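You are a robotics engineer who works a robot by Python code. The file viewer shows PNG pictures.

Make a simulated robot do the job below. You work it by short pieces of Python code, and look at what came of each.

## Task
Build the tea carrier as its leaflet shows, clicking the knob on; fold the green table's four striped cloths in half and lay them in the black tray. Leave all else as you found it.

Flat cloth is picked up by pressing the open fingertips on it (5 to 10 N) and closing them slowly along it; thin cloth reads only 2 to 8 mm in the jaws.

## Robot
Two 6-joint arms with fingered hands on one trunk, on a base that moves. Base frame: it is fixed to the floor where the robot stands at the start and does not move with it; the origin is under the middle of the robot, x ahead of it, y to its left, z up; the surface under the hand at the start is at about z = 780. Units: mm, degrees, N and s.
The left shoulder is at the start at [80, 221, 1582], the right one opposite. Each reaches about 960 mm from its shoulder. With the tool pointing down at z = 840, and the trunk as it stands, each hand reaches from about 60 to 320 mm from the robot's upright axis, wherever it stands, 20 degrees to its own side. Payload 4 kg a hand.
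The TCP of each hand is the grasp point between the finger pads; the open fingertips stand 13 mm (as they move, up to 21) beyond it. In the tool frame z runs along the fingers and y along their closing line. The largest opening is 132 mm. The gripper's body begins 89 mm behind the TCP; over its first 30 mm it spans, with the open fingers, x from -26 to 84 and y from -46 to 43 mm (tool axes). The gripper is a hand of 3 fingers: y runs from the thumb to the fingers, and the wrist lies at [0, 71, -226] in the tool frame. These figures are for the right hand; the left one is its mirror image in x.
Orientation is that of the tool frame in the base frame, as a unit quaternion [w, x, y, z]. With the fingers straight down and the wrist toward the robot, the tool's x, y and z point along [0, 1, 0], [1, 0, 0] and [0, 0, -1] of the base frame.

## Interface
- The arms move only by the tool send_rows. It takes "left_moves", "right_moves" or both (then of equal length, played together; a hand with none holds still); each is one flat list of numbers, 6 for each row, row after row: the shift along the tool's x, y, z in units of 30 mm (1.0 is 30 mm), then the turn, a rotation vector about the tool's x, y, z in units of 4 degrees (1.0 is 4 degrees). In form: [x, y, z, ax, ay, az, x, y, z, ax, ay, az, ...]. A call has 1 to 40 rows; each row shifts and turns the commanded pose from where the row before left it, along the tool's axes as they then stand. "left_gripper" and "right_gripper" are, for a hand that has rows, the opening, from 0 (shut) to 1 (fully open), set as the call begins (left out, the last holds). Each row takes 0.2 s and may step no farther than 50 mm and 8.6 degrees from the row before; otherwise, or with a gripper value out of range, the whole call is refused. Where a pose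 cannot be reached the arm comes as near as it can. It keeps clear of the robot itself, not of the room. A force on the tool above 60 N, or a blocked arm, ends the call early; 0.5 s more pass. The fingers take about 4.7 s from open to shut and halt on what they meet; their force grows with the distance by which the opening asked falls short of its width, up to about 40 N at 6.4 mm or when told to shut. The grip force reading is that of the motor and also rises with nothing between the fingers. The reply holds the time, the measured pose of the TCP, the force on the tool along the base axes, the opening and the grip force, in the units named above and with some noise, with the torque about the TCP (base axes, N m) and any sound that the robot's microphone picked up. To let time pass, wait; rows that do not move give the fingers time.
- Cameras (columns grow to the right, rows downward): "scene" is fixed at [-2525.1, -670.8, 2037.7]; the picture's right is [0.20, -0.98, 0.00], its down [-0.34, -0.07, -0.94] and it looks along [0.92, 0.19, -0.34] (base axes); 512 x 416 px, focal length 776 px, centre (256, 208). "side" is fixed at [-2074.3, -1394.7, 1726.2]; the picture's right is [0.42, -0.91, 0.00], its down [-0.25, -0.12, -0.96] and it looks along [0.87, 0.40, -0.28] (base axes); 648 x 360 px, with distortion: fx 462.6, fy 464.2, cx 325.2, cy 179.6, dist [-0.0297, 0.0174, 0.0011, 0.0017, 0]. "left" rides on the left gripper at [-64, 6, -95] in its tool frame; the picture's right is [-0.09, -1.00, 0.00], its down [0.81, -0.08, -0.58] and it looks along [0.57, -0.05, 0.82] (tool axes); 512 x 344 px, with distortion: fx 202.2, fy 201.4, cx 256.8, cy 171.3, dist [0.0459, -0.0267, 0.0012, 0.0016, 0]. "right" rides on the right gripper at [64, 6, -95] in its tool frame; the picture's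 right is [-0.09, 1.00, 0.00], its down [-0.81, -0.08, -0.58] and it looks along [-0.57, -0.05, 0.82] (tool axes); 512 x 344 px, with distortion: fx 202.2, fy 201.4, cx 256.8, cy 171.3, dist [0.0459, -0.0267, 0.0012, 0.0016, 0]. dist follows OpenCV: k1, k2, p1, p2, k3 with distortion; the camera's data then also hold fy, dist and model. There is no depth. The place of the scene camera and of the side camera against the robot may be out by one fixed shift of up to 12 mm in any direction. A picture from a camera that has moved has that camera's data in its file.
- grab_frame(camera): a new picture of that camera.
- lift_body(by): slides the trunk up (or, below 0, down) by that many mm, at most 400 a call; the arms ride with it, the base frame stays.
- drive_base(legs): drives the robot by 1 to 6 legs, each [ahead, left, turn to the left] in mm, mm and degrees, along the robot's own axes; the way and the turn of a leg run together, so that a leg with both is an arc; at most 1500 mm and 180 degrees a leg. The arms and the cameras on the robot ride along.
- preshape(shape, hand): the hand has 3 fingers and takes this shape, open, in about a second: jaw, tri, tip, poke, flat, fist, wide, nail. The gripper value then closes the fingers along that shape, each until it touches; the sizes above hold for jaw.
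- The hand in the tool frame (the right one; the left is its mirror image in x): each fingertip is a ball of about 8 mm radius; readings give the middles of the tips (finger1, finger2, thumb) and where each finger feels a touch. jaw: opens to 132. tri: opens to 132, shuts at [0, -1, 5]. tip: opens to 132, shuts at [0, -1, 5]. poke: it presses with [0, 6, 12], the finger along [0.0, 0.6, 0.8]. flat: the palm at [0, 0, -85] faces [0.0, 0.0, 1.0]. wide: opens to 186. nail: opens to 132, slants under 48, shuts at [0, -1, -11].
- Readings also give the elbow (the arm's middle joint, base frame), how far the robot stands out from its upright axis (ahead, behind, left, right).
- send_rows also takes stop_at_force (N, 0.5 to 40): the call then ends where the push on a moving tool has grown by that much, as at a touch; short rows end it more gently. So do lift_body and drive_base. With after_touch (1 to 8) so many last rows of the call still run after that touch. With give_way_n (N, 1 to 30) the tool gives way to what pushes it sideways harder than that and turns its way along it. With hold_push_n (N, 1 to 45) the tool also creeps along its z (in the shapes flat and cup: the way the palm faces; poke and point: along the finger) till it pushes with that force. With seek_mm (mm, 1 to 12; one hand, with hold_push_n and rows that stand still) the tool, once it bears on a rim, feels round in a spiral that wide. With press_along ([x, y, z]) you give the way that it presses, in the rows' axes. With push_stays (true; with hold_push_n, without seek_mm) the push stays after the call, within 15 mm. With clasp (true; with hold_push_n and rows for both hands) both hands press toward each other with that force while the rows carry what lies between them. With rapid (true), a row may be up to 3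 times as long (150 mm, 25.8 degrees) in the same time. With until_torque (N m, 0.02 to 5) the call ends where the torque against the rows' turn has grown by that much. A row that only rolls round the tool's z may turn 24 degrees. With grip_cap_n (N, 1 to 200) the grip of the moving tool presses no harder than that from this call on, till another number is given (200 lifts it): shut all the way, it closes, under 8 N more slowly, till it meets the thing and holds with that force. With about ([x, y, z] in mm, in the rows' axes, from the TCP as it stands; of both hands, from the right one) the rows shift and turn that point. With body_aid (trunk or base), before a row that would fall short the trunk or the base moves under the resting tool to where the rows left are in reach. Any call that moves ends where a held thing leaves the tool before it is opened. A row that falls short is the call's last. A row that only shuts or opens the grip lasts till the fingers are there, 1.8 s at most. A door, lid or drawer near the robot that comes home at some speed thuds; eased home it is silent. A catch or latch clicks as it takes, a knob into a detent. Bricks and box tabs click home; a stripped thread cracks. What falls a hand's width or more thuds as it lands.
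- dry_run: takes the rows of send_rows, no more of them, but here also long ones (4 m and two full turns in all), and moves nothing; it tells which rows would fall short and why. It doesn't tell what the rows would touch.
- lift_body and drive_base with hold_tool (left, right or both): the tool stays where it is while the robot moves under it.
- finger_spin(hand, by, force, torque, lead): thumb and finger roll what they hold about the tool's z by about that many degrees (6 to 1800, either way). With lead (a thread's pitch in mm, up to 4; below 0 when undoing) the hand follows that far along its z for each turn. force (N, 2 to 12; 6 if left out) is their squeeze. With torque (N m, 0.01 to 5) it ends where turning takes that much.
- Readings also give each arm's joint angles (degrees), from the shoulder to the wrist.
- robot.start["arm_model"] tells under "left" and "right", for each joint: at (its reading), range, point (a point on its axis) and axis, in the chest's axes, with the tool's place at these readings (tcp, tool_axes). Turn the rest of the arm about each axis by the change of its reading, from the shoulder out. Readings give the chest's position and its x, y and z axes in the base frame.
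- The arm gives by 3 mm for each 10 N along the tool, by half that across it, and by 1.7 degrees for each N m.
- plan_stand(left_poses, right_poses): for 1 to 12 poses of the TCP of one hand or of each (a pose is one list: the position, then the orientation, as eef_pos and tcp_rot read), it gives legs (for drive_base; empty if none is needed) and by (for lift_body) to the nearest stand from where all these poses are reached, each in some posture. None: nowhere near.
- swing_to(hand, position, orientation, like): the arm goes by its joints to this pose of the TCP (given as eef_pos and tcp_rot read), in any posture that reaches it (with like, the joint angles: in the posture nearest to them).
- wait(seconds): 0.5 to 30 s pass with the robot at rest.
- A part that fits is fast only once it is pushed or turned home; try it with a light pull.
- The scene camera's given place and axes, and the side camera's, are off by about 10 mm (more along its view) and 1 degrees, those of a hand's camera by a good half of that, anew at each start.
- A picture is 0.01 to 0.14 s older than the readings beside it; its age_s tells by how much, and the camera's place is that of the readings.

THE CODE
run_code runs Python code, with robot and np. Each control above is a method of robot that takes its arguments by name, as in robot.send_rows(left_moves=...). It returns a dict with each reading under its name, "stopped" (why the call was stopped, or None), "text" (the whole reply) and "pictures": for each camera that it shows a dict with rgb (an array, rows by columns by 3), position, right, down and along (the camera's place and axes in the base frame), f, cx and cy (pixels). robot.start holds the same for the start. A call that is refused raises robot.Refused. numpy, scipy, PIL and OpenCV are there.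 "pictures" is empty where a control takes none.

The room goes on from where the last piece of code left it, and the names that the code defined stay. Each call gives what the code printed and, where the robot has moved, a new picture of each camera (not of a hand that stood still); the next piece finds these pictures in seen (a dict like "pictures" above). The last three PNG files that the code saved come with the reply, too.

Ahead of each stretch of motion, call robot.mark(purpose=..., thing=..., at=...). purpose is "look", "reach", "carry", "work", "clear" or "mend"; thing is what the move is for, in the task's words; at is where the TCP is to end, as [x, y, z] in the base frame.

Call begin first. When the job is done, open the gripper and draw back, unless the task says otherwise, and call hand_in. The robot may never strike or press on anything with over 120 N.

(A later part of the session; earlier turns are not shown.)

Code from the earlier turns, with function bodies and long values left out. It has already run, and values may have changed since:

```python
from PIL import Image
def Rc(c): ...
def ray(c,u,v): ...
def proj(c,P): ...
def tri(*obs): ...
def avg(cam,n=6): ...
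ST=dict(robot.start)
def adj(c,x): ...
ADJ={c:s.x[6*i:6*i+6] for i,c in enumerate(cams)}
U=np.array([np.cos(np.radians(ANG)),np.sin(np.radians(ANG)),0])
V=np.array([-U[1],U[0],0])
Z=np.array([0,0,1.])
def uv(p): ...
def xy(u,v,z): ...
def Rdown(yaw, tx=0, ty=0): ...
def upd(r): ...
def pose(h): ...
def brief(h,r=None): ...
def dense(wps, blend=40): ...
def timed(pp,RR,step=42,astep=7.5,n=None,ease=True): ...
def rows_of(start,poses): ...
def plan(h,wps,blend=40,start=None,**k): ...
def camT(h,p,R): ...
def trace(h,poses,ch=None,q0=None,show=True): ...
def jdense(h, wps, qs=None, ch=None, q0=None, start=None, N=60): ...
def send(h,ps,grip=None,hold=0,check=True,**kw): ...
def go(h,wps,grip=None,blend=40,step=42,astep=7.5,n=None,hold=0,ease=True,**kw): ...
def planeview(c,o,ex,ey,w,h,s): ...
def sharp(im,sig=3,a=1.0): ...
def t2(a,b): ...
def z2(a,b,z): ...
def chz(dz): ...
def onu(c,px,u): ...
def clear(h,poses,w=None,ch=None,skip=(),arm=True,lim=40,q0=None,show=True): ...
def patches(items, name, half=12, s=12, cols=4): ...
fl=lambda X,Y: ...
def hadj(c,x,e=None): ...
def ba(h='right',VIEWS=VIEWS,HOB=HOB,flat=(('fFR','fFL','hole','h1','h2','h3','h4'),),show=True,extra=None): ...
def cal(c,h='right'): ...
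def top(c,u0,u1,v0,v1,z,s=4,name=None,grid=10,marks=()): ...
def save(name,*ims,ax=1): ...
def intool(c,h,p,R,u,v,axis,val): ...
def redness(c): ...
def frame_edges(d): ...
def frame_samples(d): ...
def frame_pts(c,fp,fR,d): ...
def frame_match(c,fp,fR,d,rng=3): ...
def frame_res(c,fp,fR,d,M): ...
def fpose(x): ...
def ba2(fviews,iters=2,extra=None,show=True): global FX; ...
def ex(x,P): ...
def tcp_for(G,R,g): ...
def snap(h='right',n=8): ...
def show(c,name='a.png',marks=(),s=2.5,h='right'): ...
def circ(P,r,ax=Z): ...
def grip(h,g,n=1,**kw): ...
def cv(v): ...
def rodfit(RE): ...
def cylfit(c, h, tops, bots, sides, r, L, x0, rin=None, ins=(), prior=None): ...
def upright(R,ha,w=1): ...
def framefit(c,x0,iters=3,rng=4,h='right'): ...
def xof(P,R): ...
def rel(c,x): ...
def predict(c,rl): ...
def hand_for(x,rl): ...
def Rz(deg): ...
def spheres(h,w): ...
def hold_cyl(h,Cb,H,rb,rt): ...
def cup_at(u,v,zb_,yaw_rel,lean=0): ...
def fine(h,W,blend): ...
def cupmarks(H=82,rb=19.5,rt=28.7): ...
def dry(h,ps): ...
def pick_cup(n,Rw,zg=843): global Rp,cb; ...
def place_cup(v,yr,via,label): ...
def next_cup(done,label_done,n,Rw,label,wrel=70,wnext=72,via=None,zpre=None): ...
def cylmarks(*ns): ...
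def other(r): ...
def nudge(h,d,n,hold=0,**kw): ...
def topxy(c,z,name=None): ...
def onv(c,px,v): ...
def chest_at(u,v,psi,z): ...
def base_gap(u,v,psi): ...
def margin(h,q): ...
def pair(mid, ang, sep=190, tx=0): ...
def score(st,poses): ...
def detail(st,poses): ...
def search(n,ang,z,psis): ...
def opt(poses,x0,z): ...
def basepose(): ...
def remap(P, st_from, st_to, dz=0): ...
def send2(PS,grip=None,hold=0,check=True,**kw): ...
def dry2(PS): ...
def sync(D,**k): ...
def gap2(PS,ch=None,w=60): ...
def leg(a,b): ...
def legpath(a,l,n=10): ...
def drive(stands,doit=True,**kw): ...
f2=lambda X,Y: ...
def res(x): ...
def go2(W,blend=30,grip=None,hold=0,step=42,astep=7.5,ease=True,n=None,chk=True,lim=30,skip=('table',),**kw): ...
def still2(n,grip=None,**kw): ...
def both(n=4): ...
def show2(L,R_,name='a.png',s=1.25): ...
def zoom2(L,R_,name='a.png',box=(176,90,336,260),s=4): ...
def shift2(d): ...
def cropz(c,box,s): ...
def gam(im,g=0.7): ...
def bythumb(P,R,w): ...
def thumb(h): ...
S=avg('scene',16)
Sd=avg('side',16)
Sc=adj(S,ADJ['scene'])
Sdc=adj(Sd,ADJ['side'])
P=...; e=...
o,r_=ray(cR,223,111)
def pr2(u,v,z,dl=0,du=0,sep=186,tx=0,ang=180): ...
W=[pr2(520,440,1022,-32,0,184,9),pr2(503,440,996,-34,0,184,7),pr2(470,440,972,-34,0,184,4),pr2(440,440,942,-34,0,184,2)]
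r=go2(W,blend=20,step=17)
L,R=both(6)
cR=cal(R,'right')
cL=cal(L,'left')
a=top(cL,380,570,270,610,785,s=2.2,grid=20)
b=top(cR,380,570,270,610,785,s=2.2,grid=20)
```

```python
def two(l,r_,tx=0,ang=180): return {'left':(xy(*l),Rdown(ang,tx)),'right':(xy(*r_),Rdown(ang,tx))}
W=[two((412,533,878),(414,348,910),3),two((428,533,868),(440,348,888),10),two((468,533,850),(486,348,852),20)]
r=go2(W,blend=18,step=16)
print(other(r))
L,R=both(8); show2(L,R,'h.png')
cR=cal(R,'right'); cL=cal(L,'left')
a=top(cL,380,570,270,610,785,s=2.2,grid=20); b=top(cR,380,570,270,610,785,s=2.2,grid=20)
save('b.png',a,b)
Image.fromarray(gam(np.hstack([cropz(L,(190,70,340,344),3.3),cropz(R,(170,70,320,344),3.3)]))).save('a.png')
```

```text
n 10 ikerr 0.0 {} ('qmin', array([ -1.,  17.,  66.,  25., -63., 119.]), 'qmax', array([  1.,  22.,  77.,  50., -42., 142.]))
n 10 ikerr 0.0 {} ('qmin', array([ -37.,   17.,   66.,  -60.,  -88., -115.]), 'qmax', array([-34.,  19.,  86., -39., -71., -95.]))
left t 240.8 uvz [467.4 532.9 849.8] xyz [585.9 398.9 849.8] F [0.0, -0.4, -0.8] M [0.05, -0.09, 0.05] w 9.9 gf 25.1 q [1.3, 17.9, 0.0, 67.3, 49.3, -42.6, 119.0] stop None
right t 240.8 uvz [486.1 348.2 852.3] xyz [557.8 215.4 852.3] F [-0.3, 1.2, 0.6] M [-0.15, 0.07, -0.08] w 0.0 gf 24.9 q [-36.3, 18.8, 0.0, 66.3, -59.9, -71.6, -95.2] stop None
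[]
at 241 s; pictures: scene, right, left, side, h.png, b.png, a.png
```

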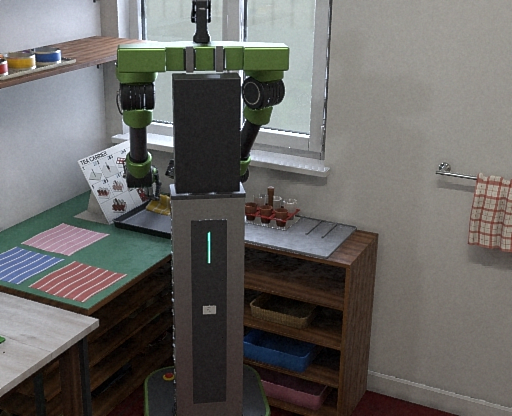

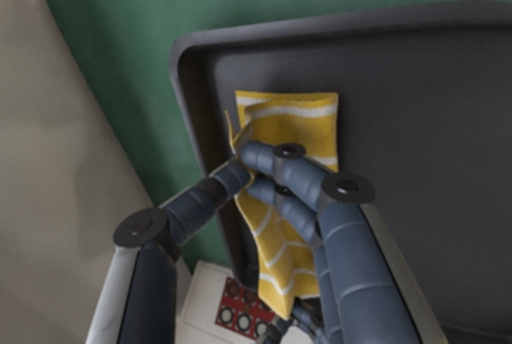

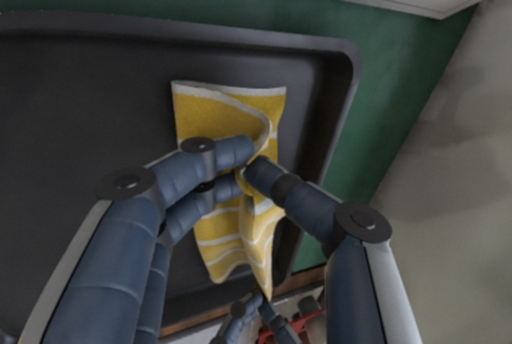

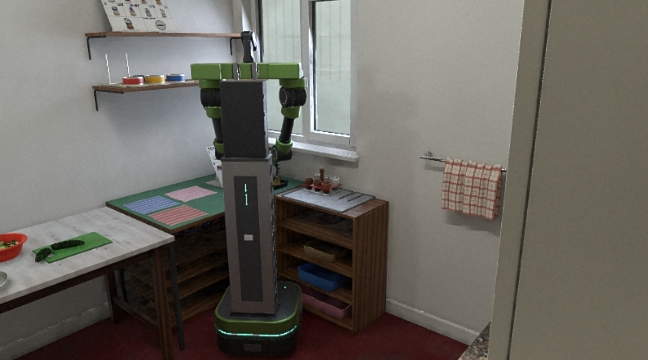

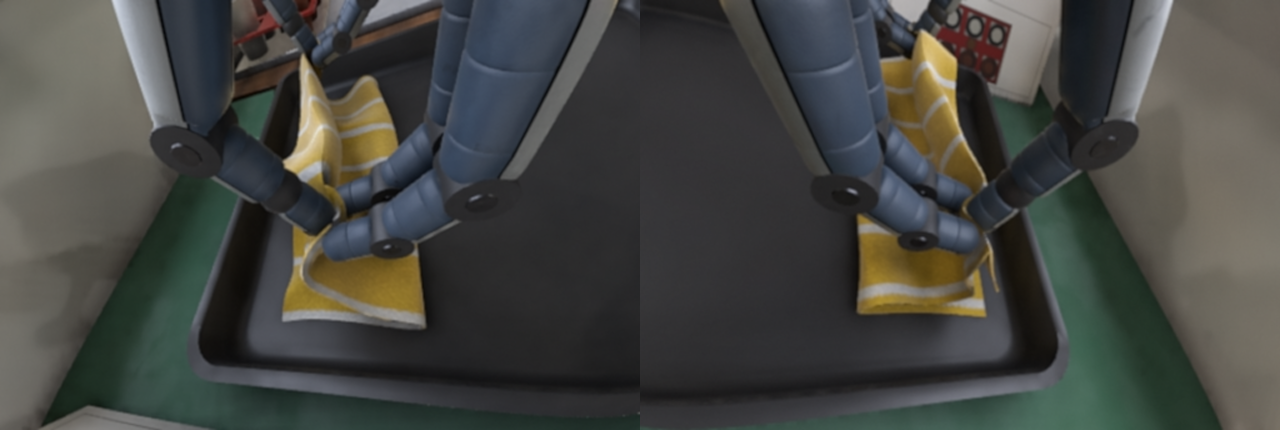

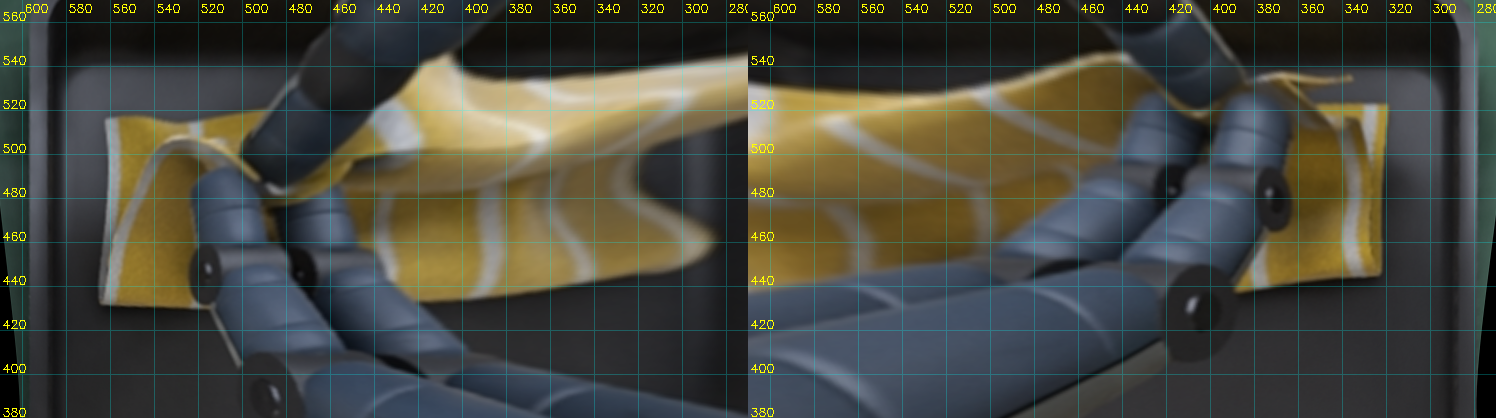

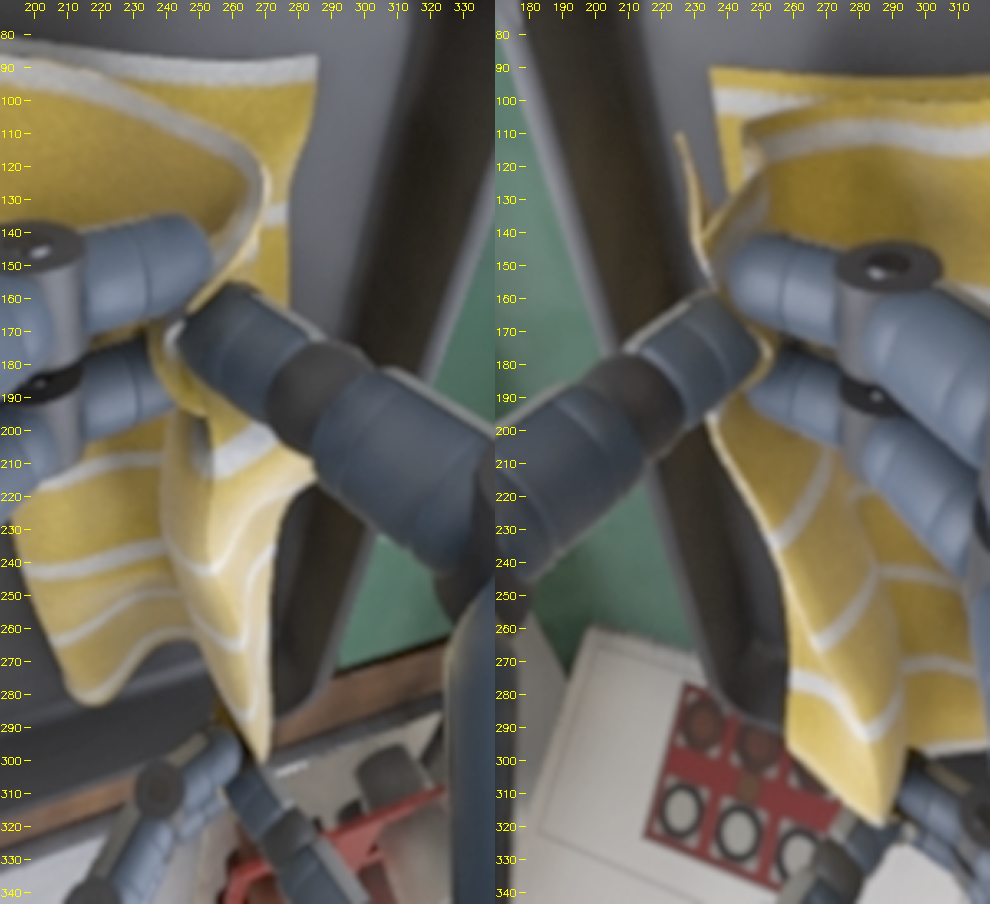

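```python
W=[two((436,533,872),(445,348,890),10),two((384,533,850),(385,348,877),3),two((378,533,846),(379,348,872),3)]
r=go2(W,blend=10,step=18)
L,R=both(3); show2(L,R,'h0.png')
cR=cal(R,'right'); cL=cal(L,'left')
a=top(cL,340,570,270,610,785,s=2.2,grid=20); b=top(cR,340,570,270,610,785,s=2.2,grid=20)
save('b.png',a,b)
```

```text
n 9 ikerr 0.0 {} ('qmin', array([  1.,  14.,  68.,  29., -59., 122.]), 'qmax', array([  3.,  18.,  78.,  46., -44., 134.]))
n 9 ikerr 0.0 {} ('qmin', array([ -41.,   16.,   68.,  -58.,  -84., -106.]), 'qmax', array([-36.,  19.,  80., -42., -72., -97.]))
left t 243.0 uvz [378.4 533.1 846.2] xyz [499.8 421.4 846.2] F [-0.2, -0.5, -0.2] M [0.08, -0.05, 0.02] w 9.9 gf 24.8 q [3.5, 13.1, 0.0, 78.8, 29.9, -59.1, 133.2] stop None
right t 243.0 uvz [378.7 347.7 872. ] xyz [453.7 241.8 872. ] F [0.3, 1.3, 1.2] M [-0.19, 0.1, -0.05] w 0.0 gf 24.9 q [-41.6, 15.2, 0.0, 80.2, -42.1, -84.7, -103.3] stop None
at 243 s; pictures: scene, right, left, side, h0.png, b.png
```

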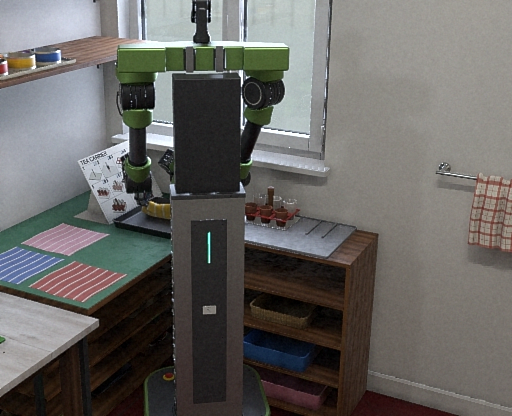

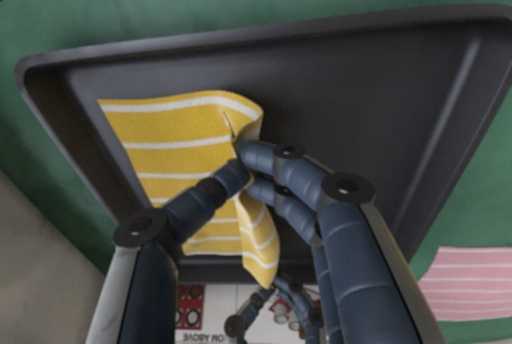

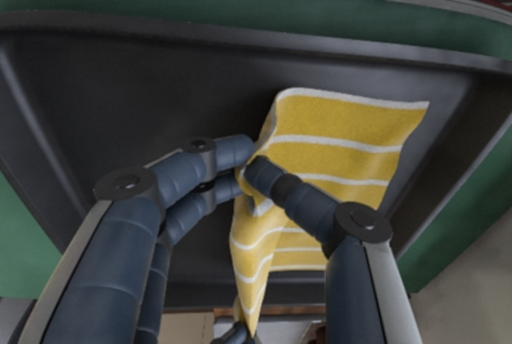

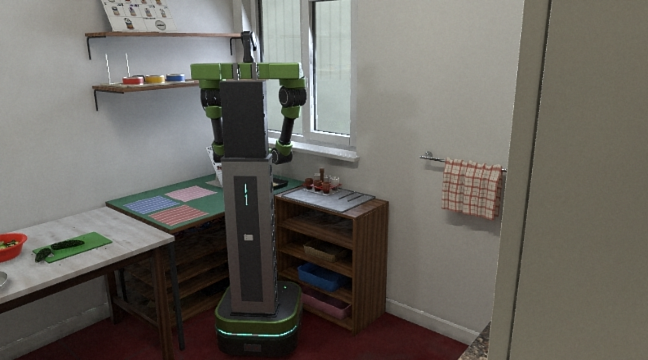

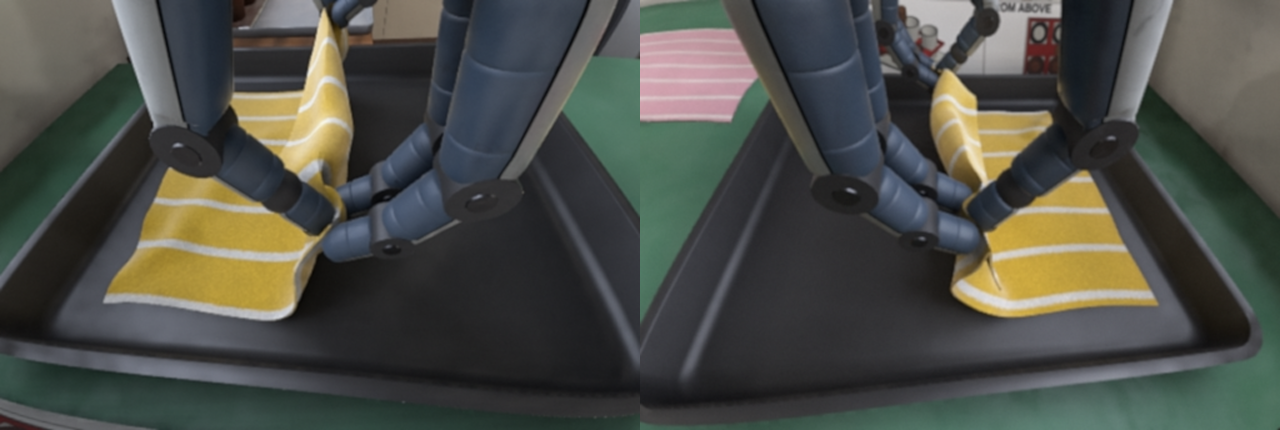

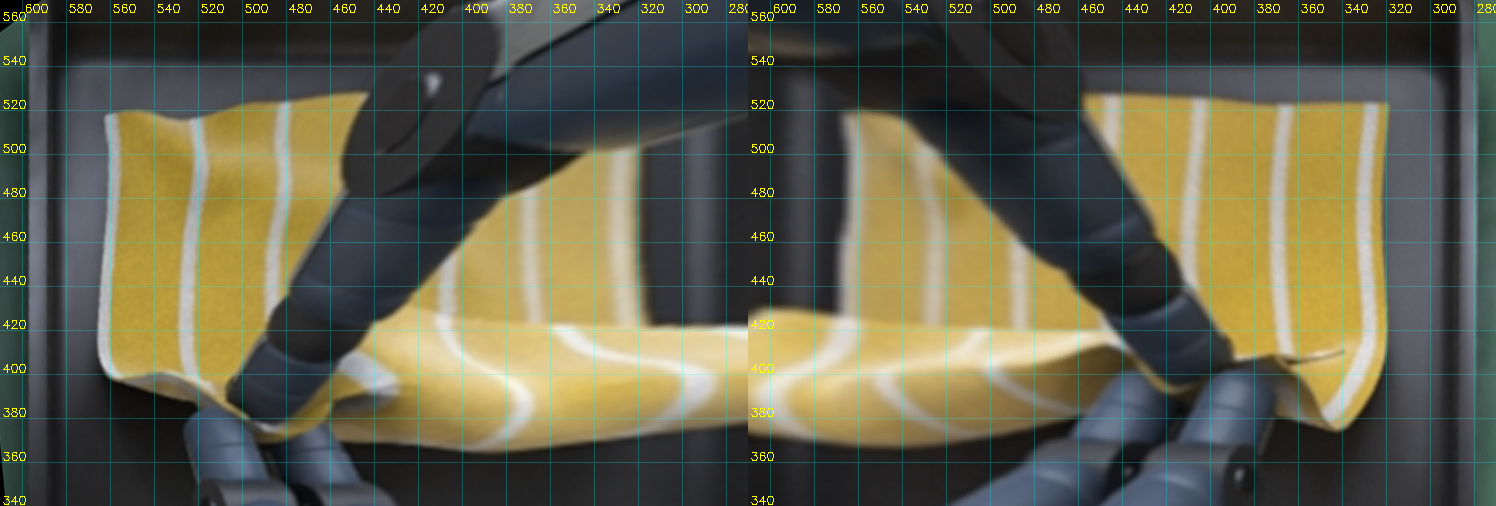

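```python
W=[two((408,533,832),(424,348,834),12),two((462,533,824),(482,348,818),18)]
r=go2(W,blend=20,step=16)
L,R=both(6); show2(L,R,'h0.png')
cR=cal(R,'right'); cL=cal(L,'left')
a=top(cL,340,570,270,610,786,s=2.2,grid=20); b=top(cR,340,570,270,610,786,s=2.2,grid=20)
save('b.png',a,b)
Image.fromarray(gam(np.hstack([cropz(L,(150,70,340,344),3),cropz(R,(170,70,360,344),3)]))).save('a.png')
```

```text
n 9 ikerr 0.0 {} ('qmin', array([  1.,  14.,  61.,  31., -57., 116.]), 'qmax', array([  3.,  20.,  77.,  51., -40., 132.]))
n 9 ikerr 0.0 {} ('qmin', array([ -41.,   16.,   58.,  -60.,  -83., -103.]), 'qmax', array([-36.,  21.,  78., -43., -68., -90.]))
left t 245.5 uvz [461.5 532.9 823.2] xyz [580.2 400.4 823.2] F [-0.9, -0.5, -0.7] M [0.07, -0.2, 0.06] w 9.9 gf 25.3 q [1.2, 19.0, 0.0, 62.0, 49.9, -40.7, 116.8] stop None
right t 245.5 uvz [481.8 347.8 817. ] xyz [553.5 216.1 817. ] F [-0.6, 1.3, 0.4] M [-0.18, 0.0, -0.07] w 0.0 gf 24.7 q [-35.9, 20.1, 0.0, 59.1, -59.5, -68.3, -90.8] stop None
at 246 s; pictures: scene, right, left, side, h0.png, b.png, a.png
```

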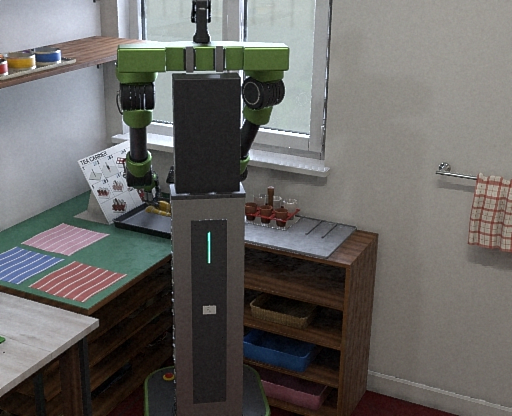

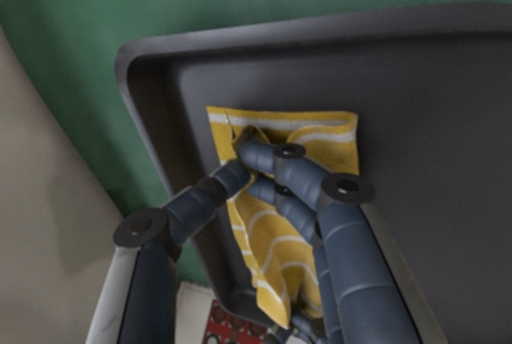

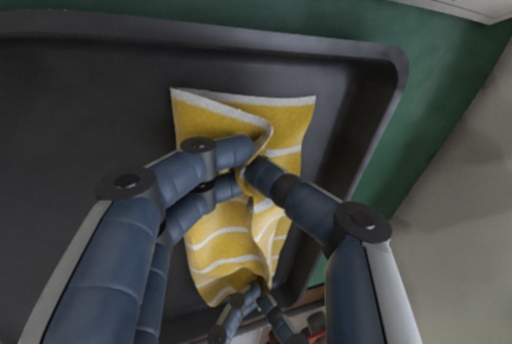

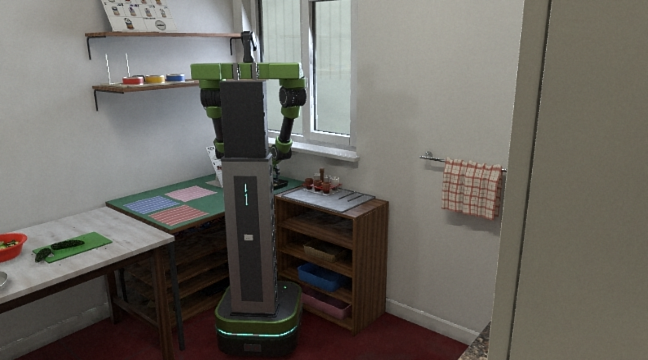

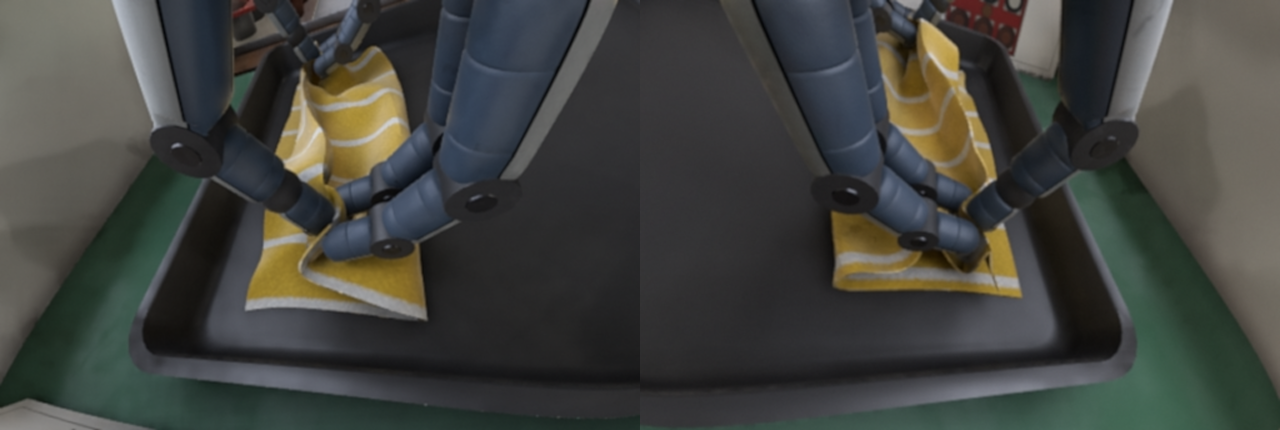

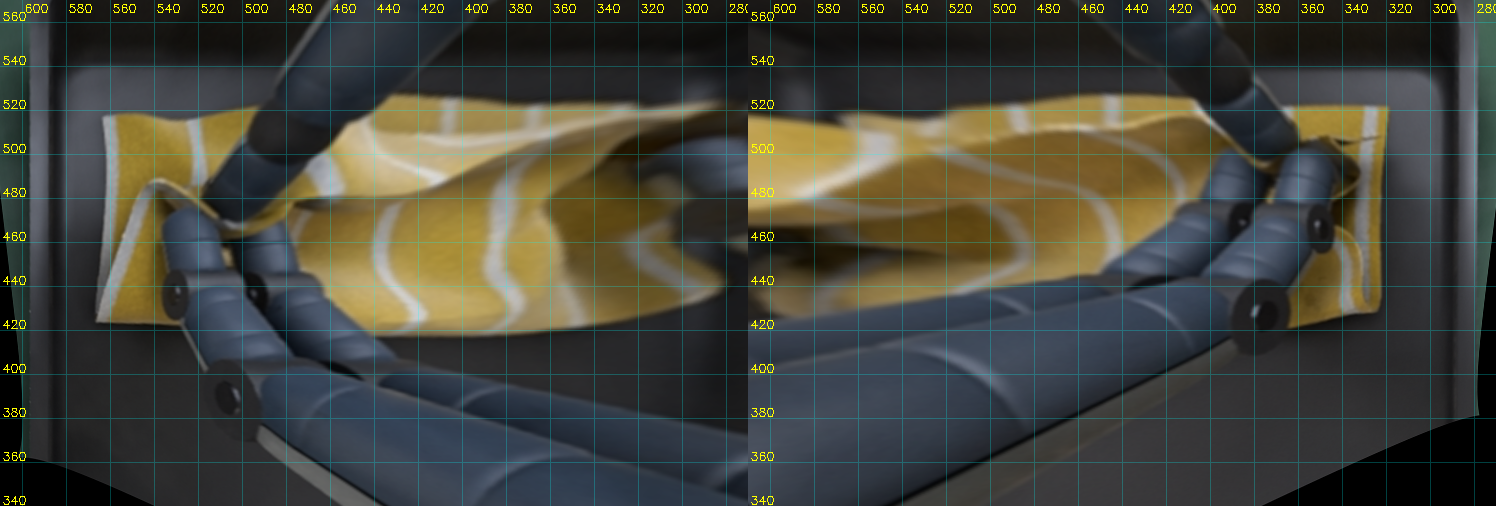

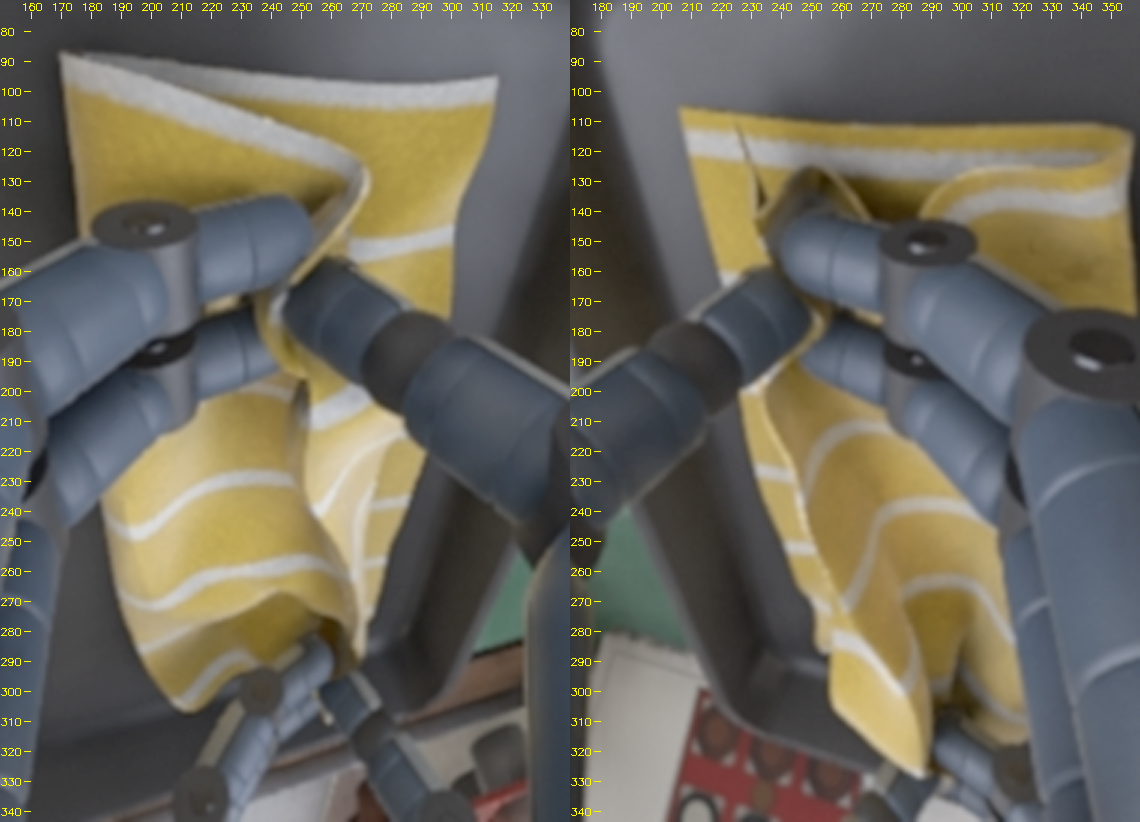

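```python
W=[two((432,533,842),(442,348,846),10),two((392,533,846),(396,348,860),3),two((386,533,843),(390,348,858),3)]
r=go2(W,blend=10,step=18)
L0,R0=both(2)
W=[two((412,533,826),(425,348,828),8),two((440,533,810),(454,348,809),8)]
r=go2(W,blend=15,step=14)
L,R=both(6); show2(L,R,'h0.png')
cR=cal(R,'right'); cL=cal(L,'left')
a=top(cL,340,570,270,610,786,s=2.2,grid=20); b=top(cR,340,570,270,610,786,s=2.2,grid=20)
save('b.png',a,b)
Image.fromarray(gam(np.hstack([cropz(L,(160,70,350,344),3),cropz(R,(160,70,350,344),3)]))).save('a.png')
```

```text
n 8 ikerr 0.0 {} ('qmin', array([  1.,  15.,  63.,  29., -58., 119.]), 'qmax', array([  3.,  19.,  76.,  47., -42., 134.]))
n 8 ikerr 0.0 {} ('qmin', array([ -40.,   16.,   61.,  -58.,  -82., -103.]), 'qmax', array([-36.,  20.,  77., -42., -69., -93.]))
left t 247.7 uvz [386.5 533.8 843. ] xyz [507.8 420.  843. ] F [0.0, -0.1, -0.2] M [0.02, -0.01, 0.02] w 9.9 gf 25.3 q [2.8, 14.5, 0.0, 76.5, 29.4, -58.2, 133.5] stop None
right t 247.7 uvz [390.2 348.  858.2] xyz [464.9 239.2 858.2] F [1.2, 0.9, 0.7] M [-0.13, 0.25, -0.03] w 0.0 gf 24.4 q [-40.2, 15.7, 0.0, 77.2, -41.9, -81.9, -102.6] stop None
n 8 ikerr 0.0 {} ('qmin', array([  0.,  15.,  59.,  30., -57., 126.]), 'qmax', array([  2.,  21.,  75.,  37., -45., 133.]))
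n 8 ikerr 0.0 {} ('qmin', array([ -40.,   16.,   61.,  -48.,  -80., -102.]), 'qmax', array([-35.,  20.,  76., -42., -69., -97.]))
left t 249.7 uvz [439.2 531.9 810.5] xyz [558.4 405.  810.5] F [-0.6, -0.8, -0.1] M [0.13, -0.11, 0.05] w 9.9 gf 24.9 q [0.4, 20.5, 0.0, 61.0, 37.3, -45.7, 126.5] stop None
right t 249.7 uvz [453.5 348.1 809.2] xyz [526.2 223.5 809.2] F [-1.0, 0.3, 1.6] M [-0.03, -0.07, 0.01] w 0.0 gf 24.5 q [-35.2, 19.9, 0.0, 61.6, -48.2, -69.6, -96.9] stop None
at 250 s; pictures: scene, right, left, side, h0.png, b.png, a.png
```

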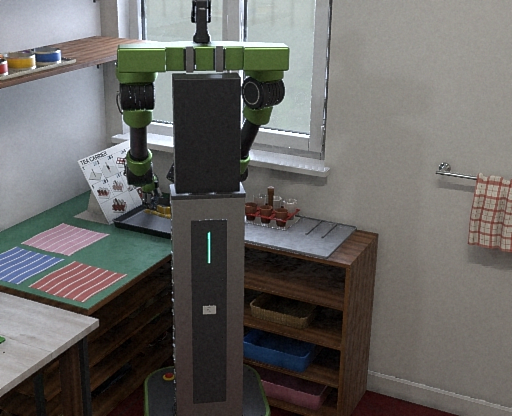

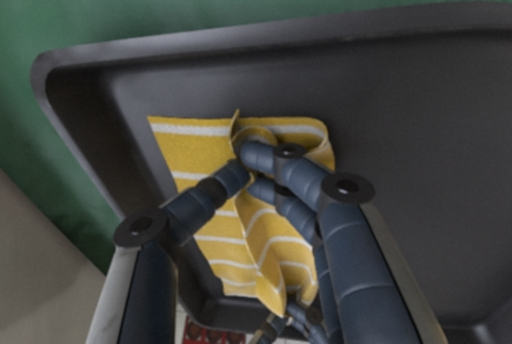

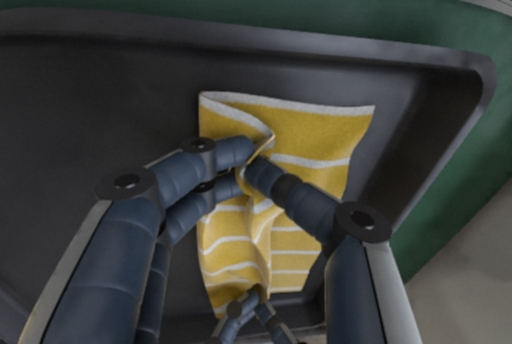

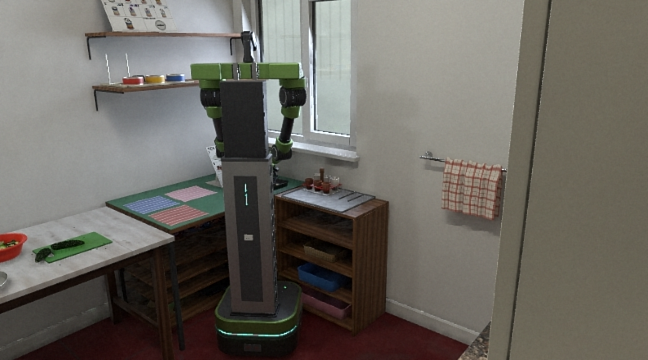

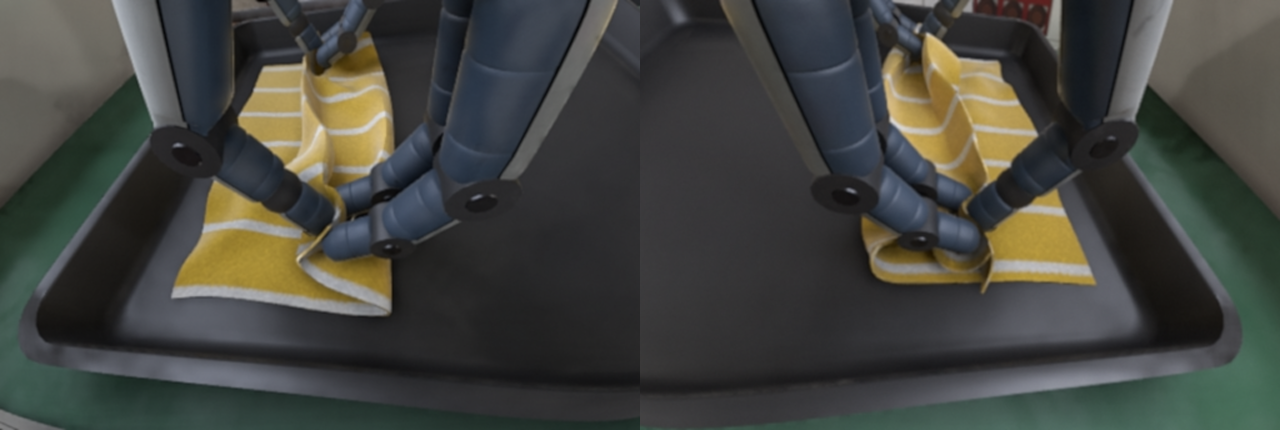

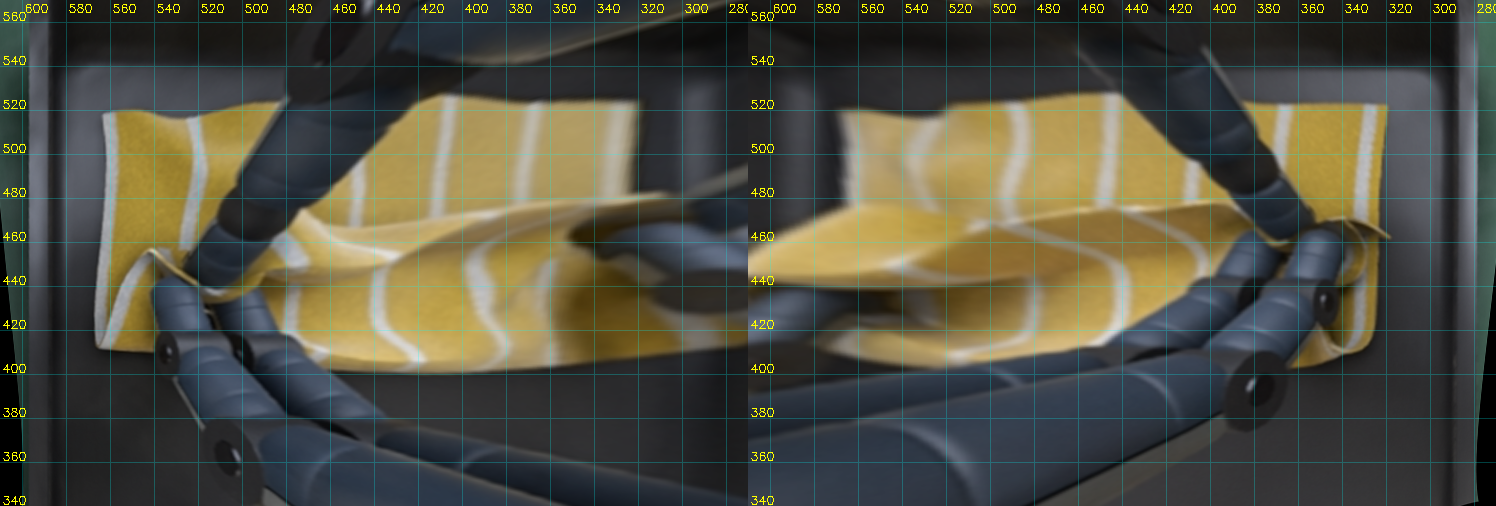

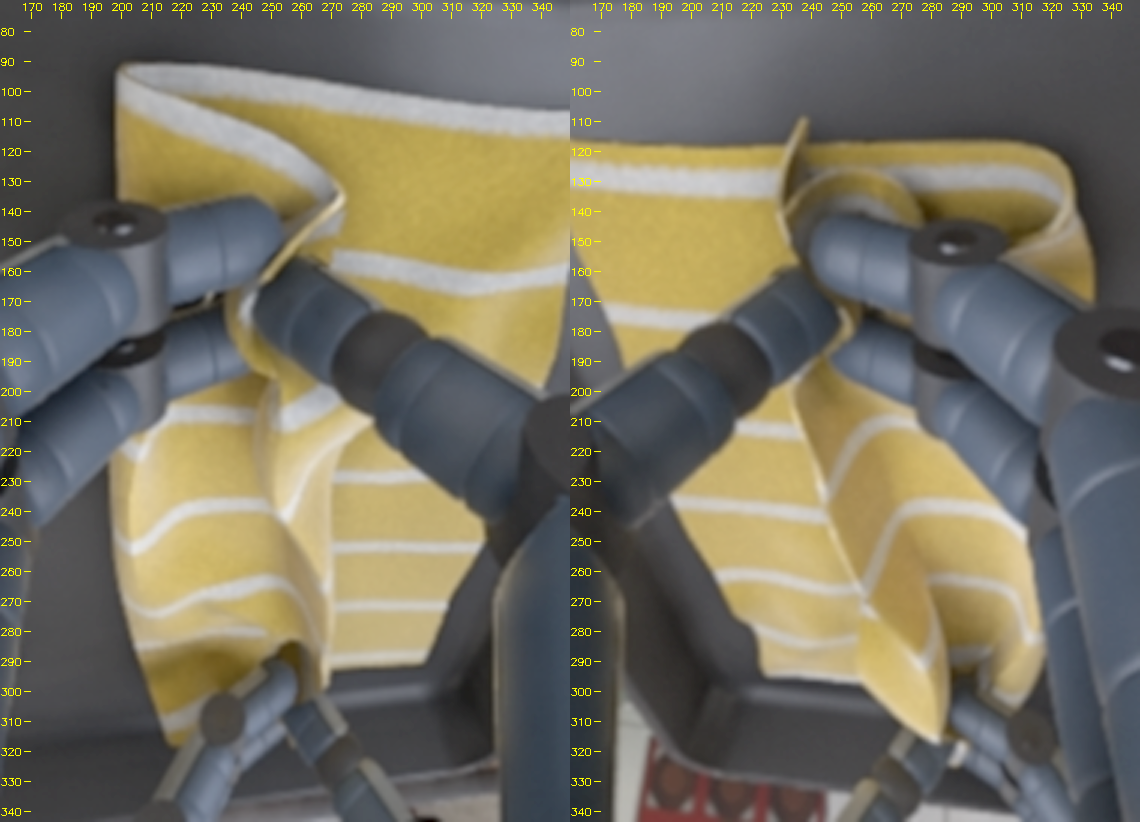

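```python
W=[two((440,533,828),(456,348,823),20),two((458,533,828),(472,348,822),28),two((461,533,815),(475,348,812),28)]
r=go2(W,blend=6,step=12,astep=5)
L,R=both(6); show2(L,R,'h0.png')
Image.fromarray(gam(np.hstack([cropz(L,(160,70,350,344),3),cropz(R,(160,70,350,344),3)]))).save('a.png')
```

```text
n 7 ikerr 0.0 {} ('qmin', array([  1.,  15.,  59.,  40., -45.,  95.]), 'qmax', array([  4.,  20.,  66.,  73., -37., 124.]))
n 7 ikerr 0.0 {} ('qmin', array([-40.,  19.,  52., -72., -71., -96.]), 'qmax', array([-36.,  21.,  62., -50., -69., -79.]))
left t 251.7 uvz [461.4 533.5 814.8] xyz [580.3 401.  814.8] F [-0.1, -0.8, -0.9] M [0.11, -0.12, 0.08] w 9.9 gf 24.8 q [3.8, 16.4, 0.0, 59.3, 72.9, -37.8, 94.7] stop None
right t 251.7 uvz [474.9 348.3 811.6] xyz [547.  218.3 811.6] F [-0.7, 1.5, 1.0] M [-0.15, 0.05, -0.12] w 0.0 gf 24.6 q [-40.4, 20.6, 0.0, 52.4, -72.5, -70.9, -78.9] stop None
at 252 s; pictures: scene, right, left, side, h0.png, a.png
```

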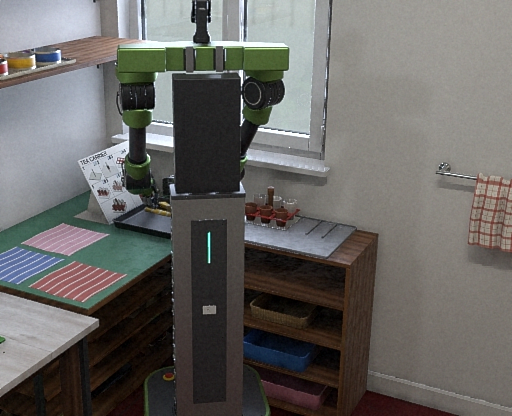

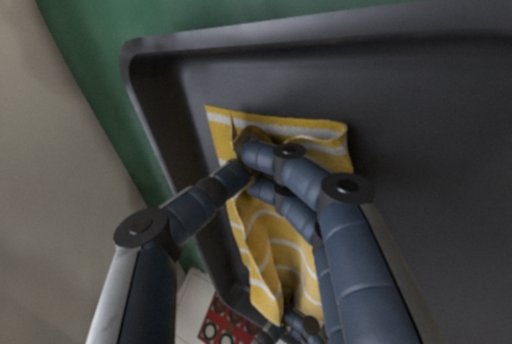

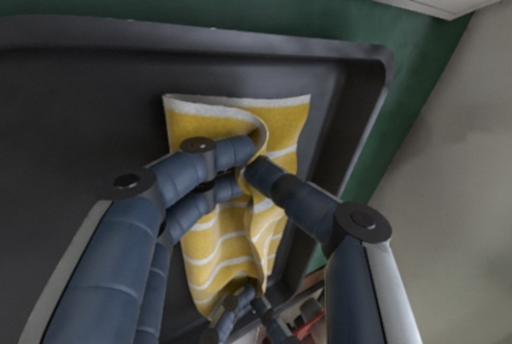

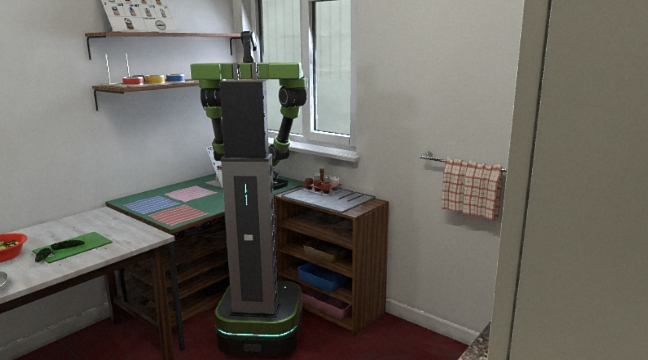

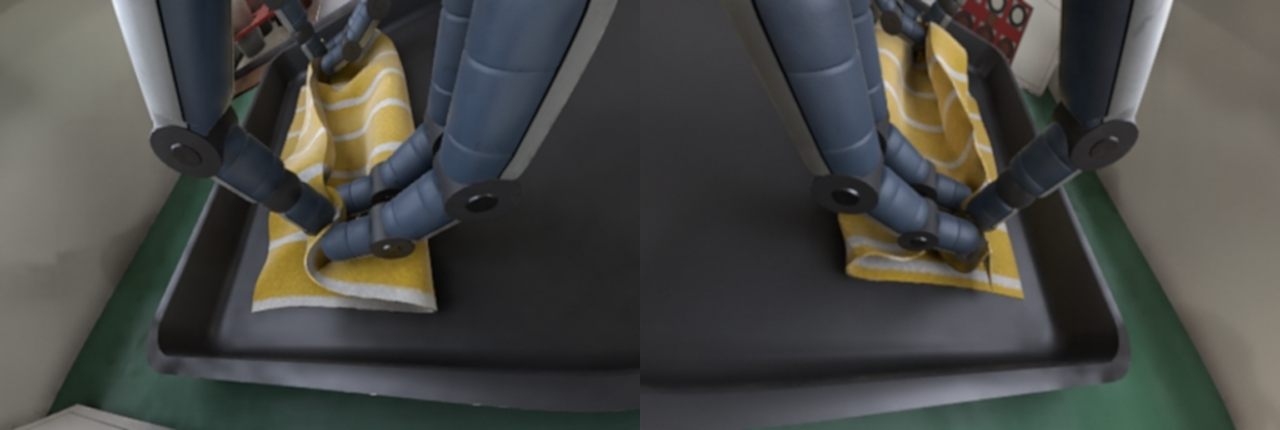

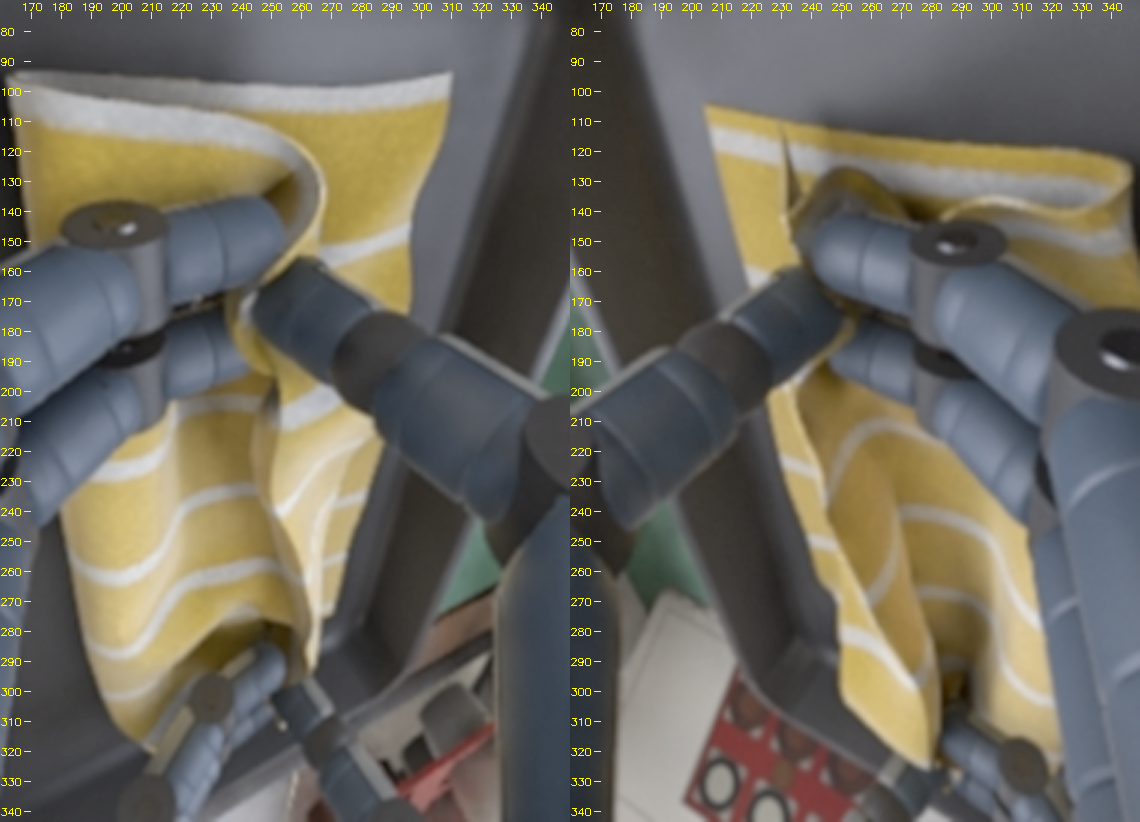

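```python
W=[two((458,533,807),(472,348,806),17),two((449,533,803.5),(464,348,803.5),1)]
r=go2(W,blend=4,step=10,astep=5)
L,R=both(6); show2(L,R,'h0.png')
Image.fromarray(gam(np.hstack([cropz(L,(160,70,350,344),3),cropz(R,(160,70,350,344),3)]))).save('a.png')
```

```text
n 7 ikerr 0.0 {} ('qmin', array([ -2.,  18.,  51.,  30., -46.,  99.]), 'qmax', array([  3.,  27.,  58.,  68., -37., 132.]))
n 7 ikerr 0.0 {} ('qmin', array([ -39.,   21.,   53.,  -70.,  -70., -102.]), 'qmax', array([-31.,  23.,  58., -40., -67., -81.]))
left t 253.7 uvz [448.4 533.4 803.6] xyz [567.7 404.1 803.6] F [0.3, -0.4, 0.0] M [0.02, 0.0, 0.01] w 9.9 gf 25.1 q [-1.8, 26.5, 0.0, 52.4, 29.4, -46.7, 132.5] stop None
right t 253.7 uvz [464.3 347.9 804. ] xyz [536.6 220.6 804. ] F [0.8, 1.2, 0.3] M [-0.15, 0.1, -0.02] w 0.0 gf 25.2 q [-31.1, 22.1, 0.0, 59.3, -40.1, -67.6, -102.6] stop None
at 254 s; pictures: scene, right, left, side, h0.png, a.png
```

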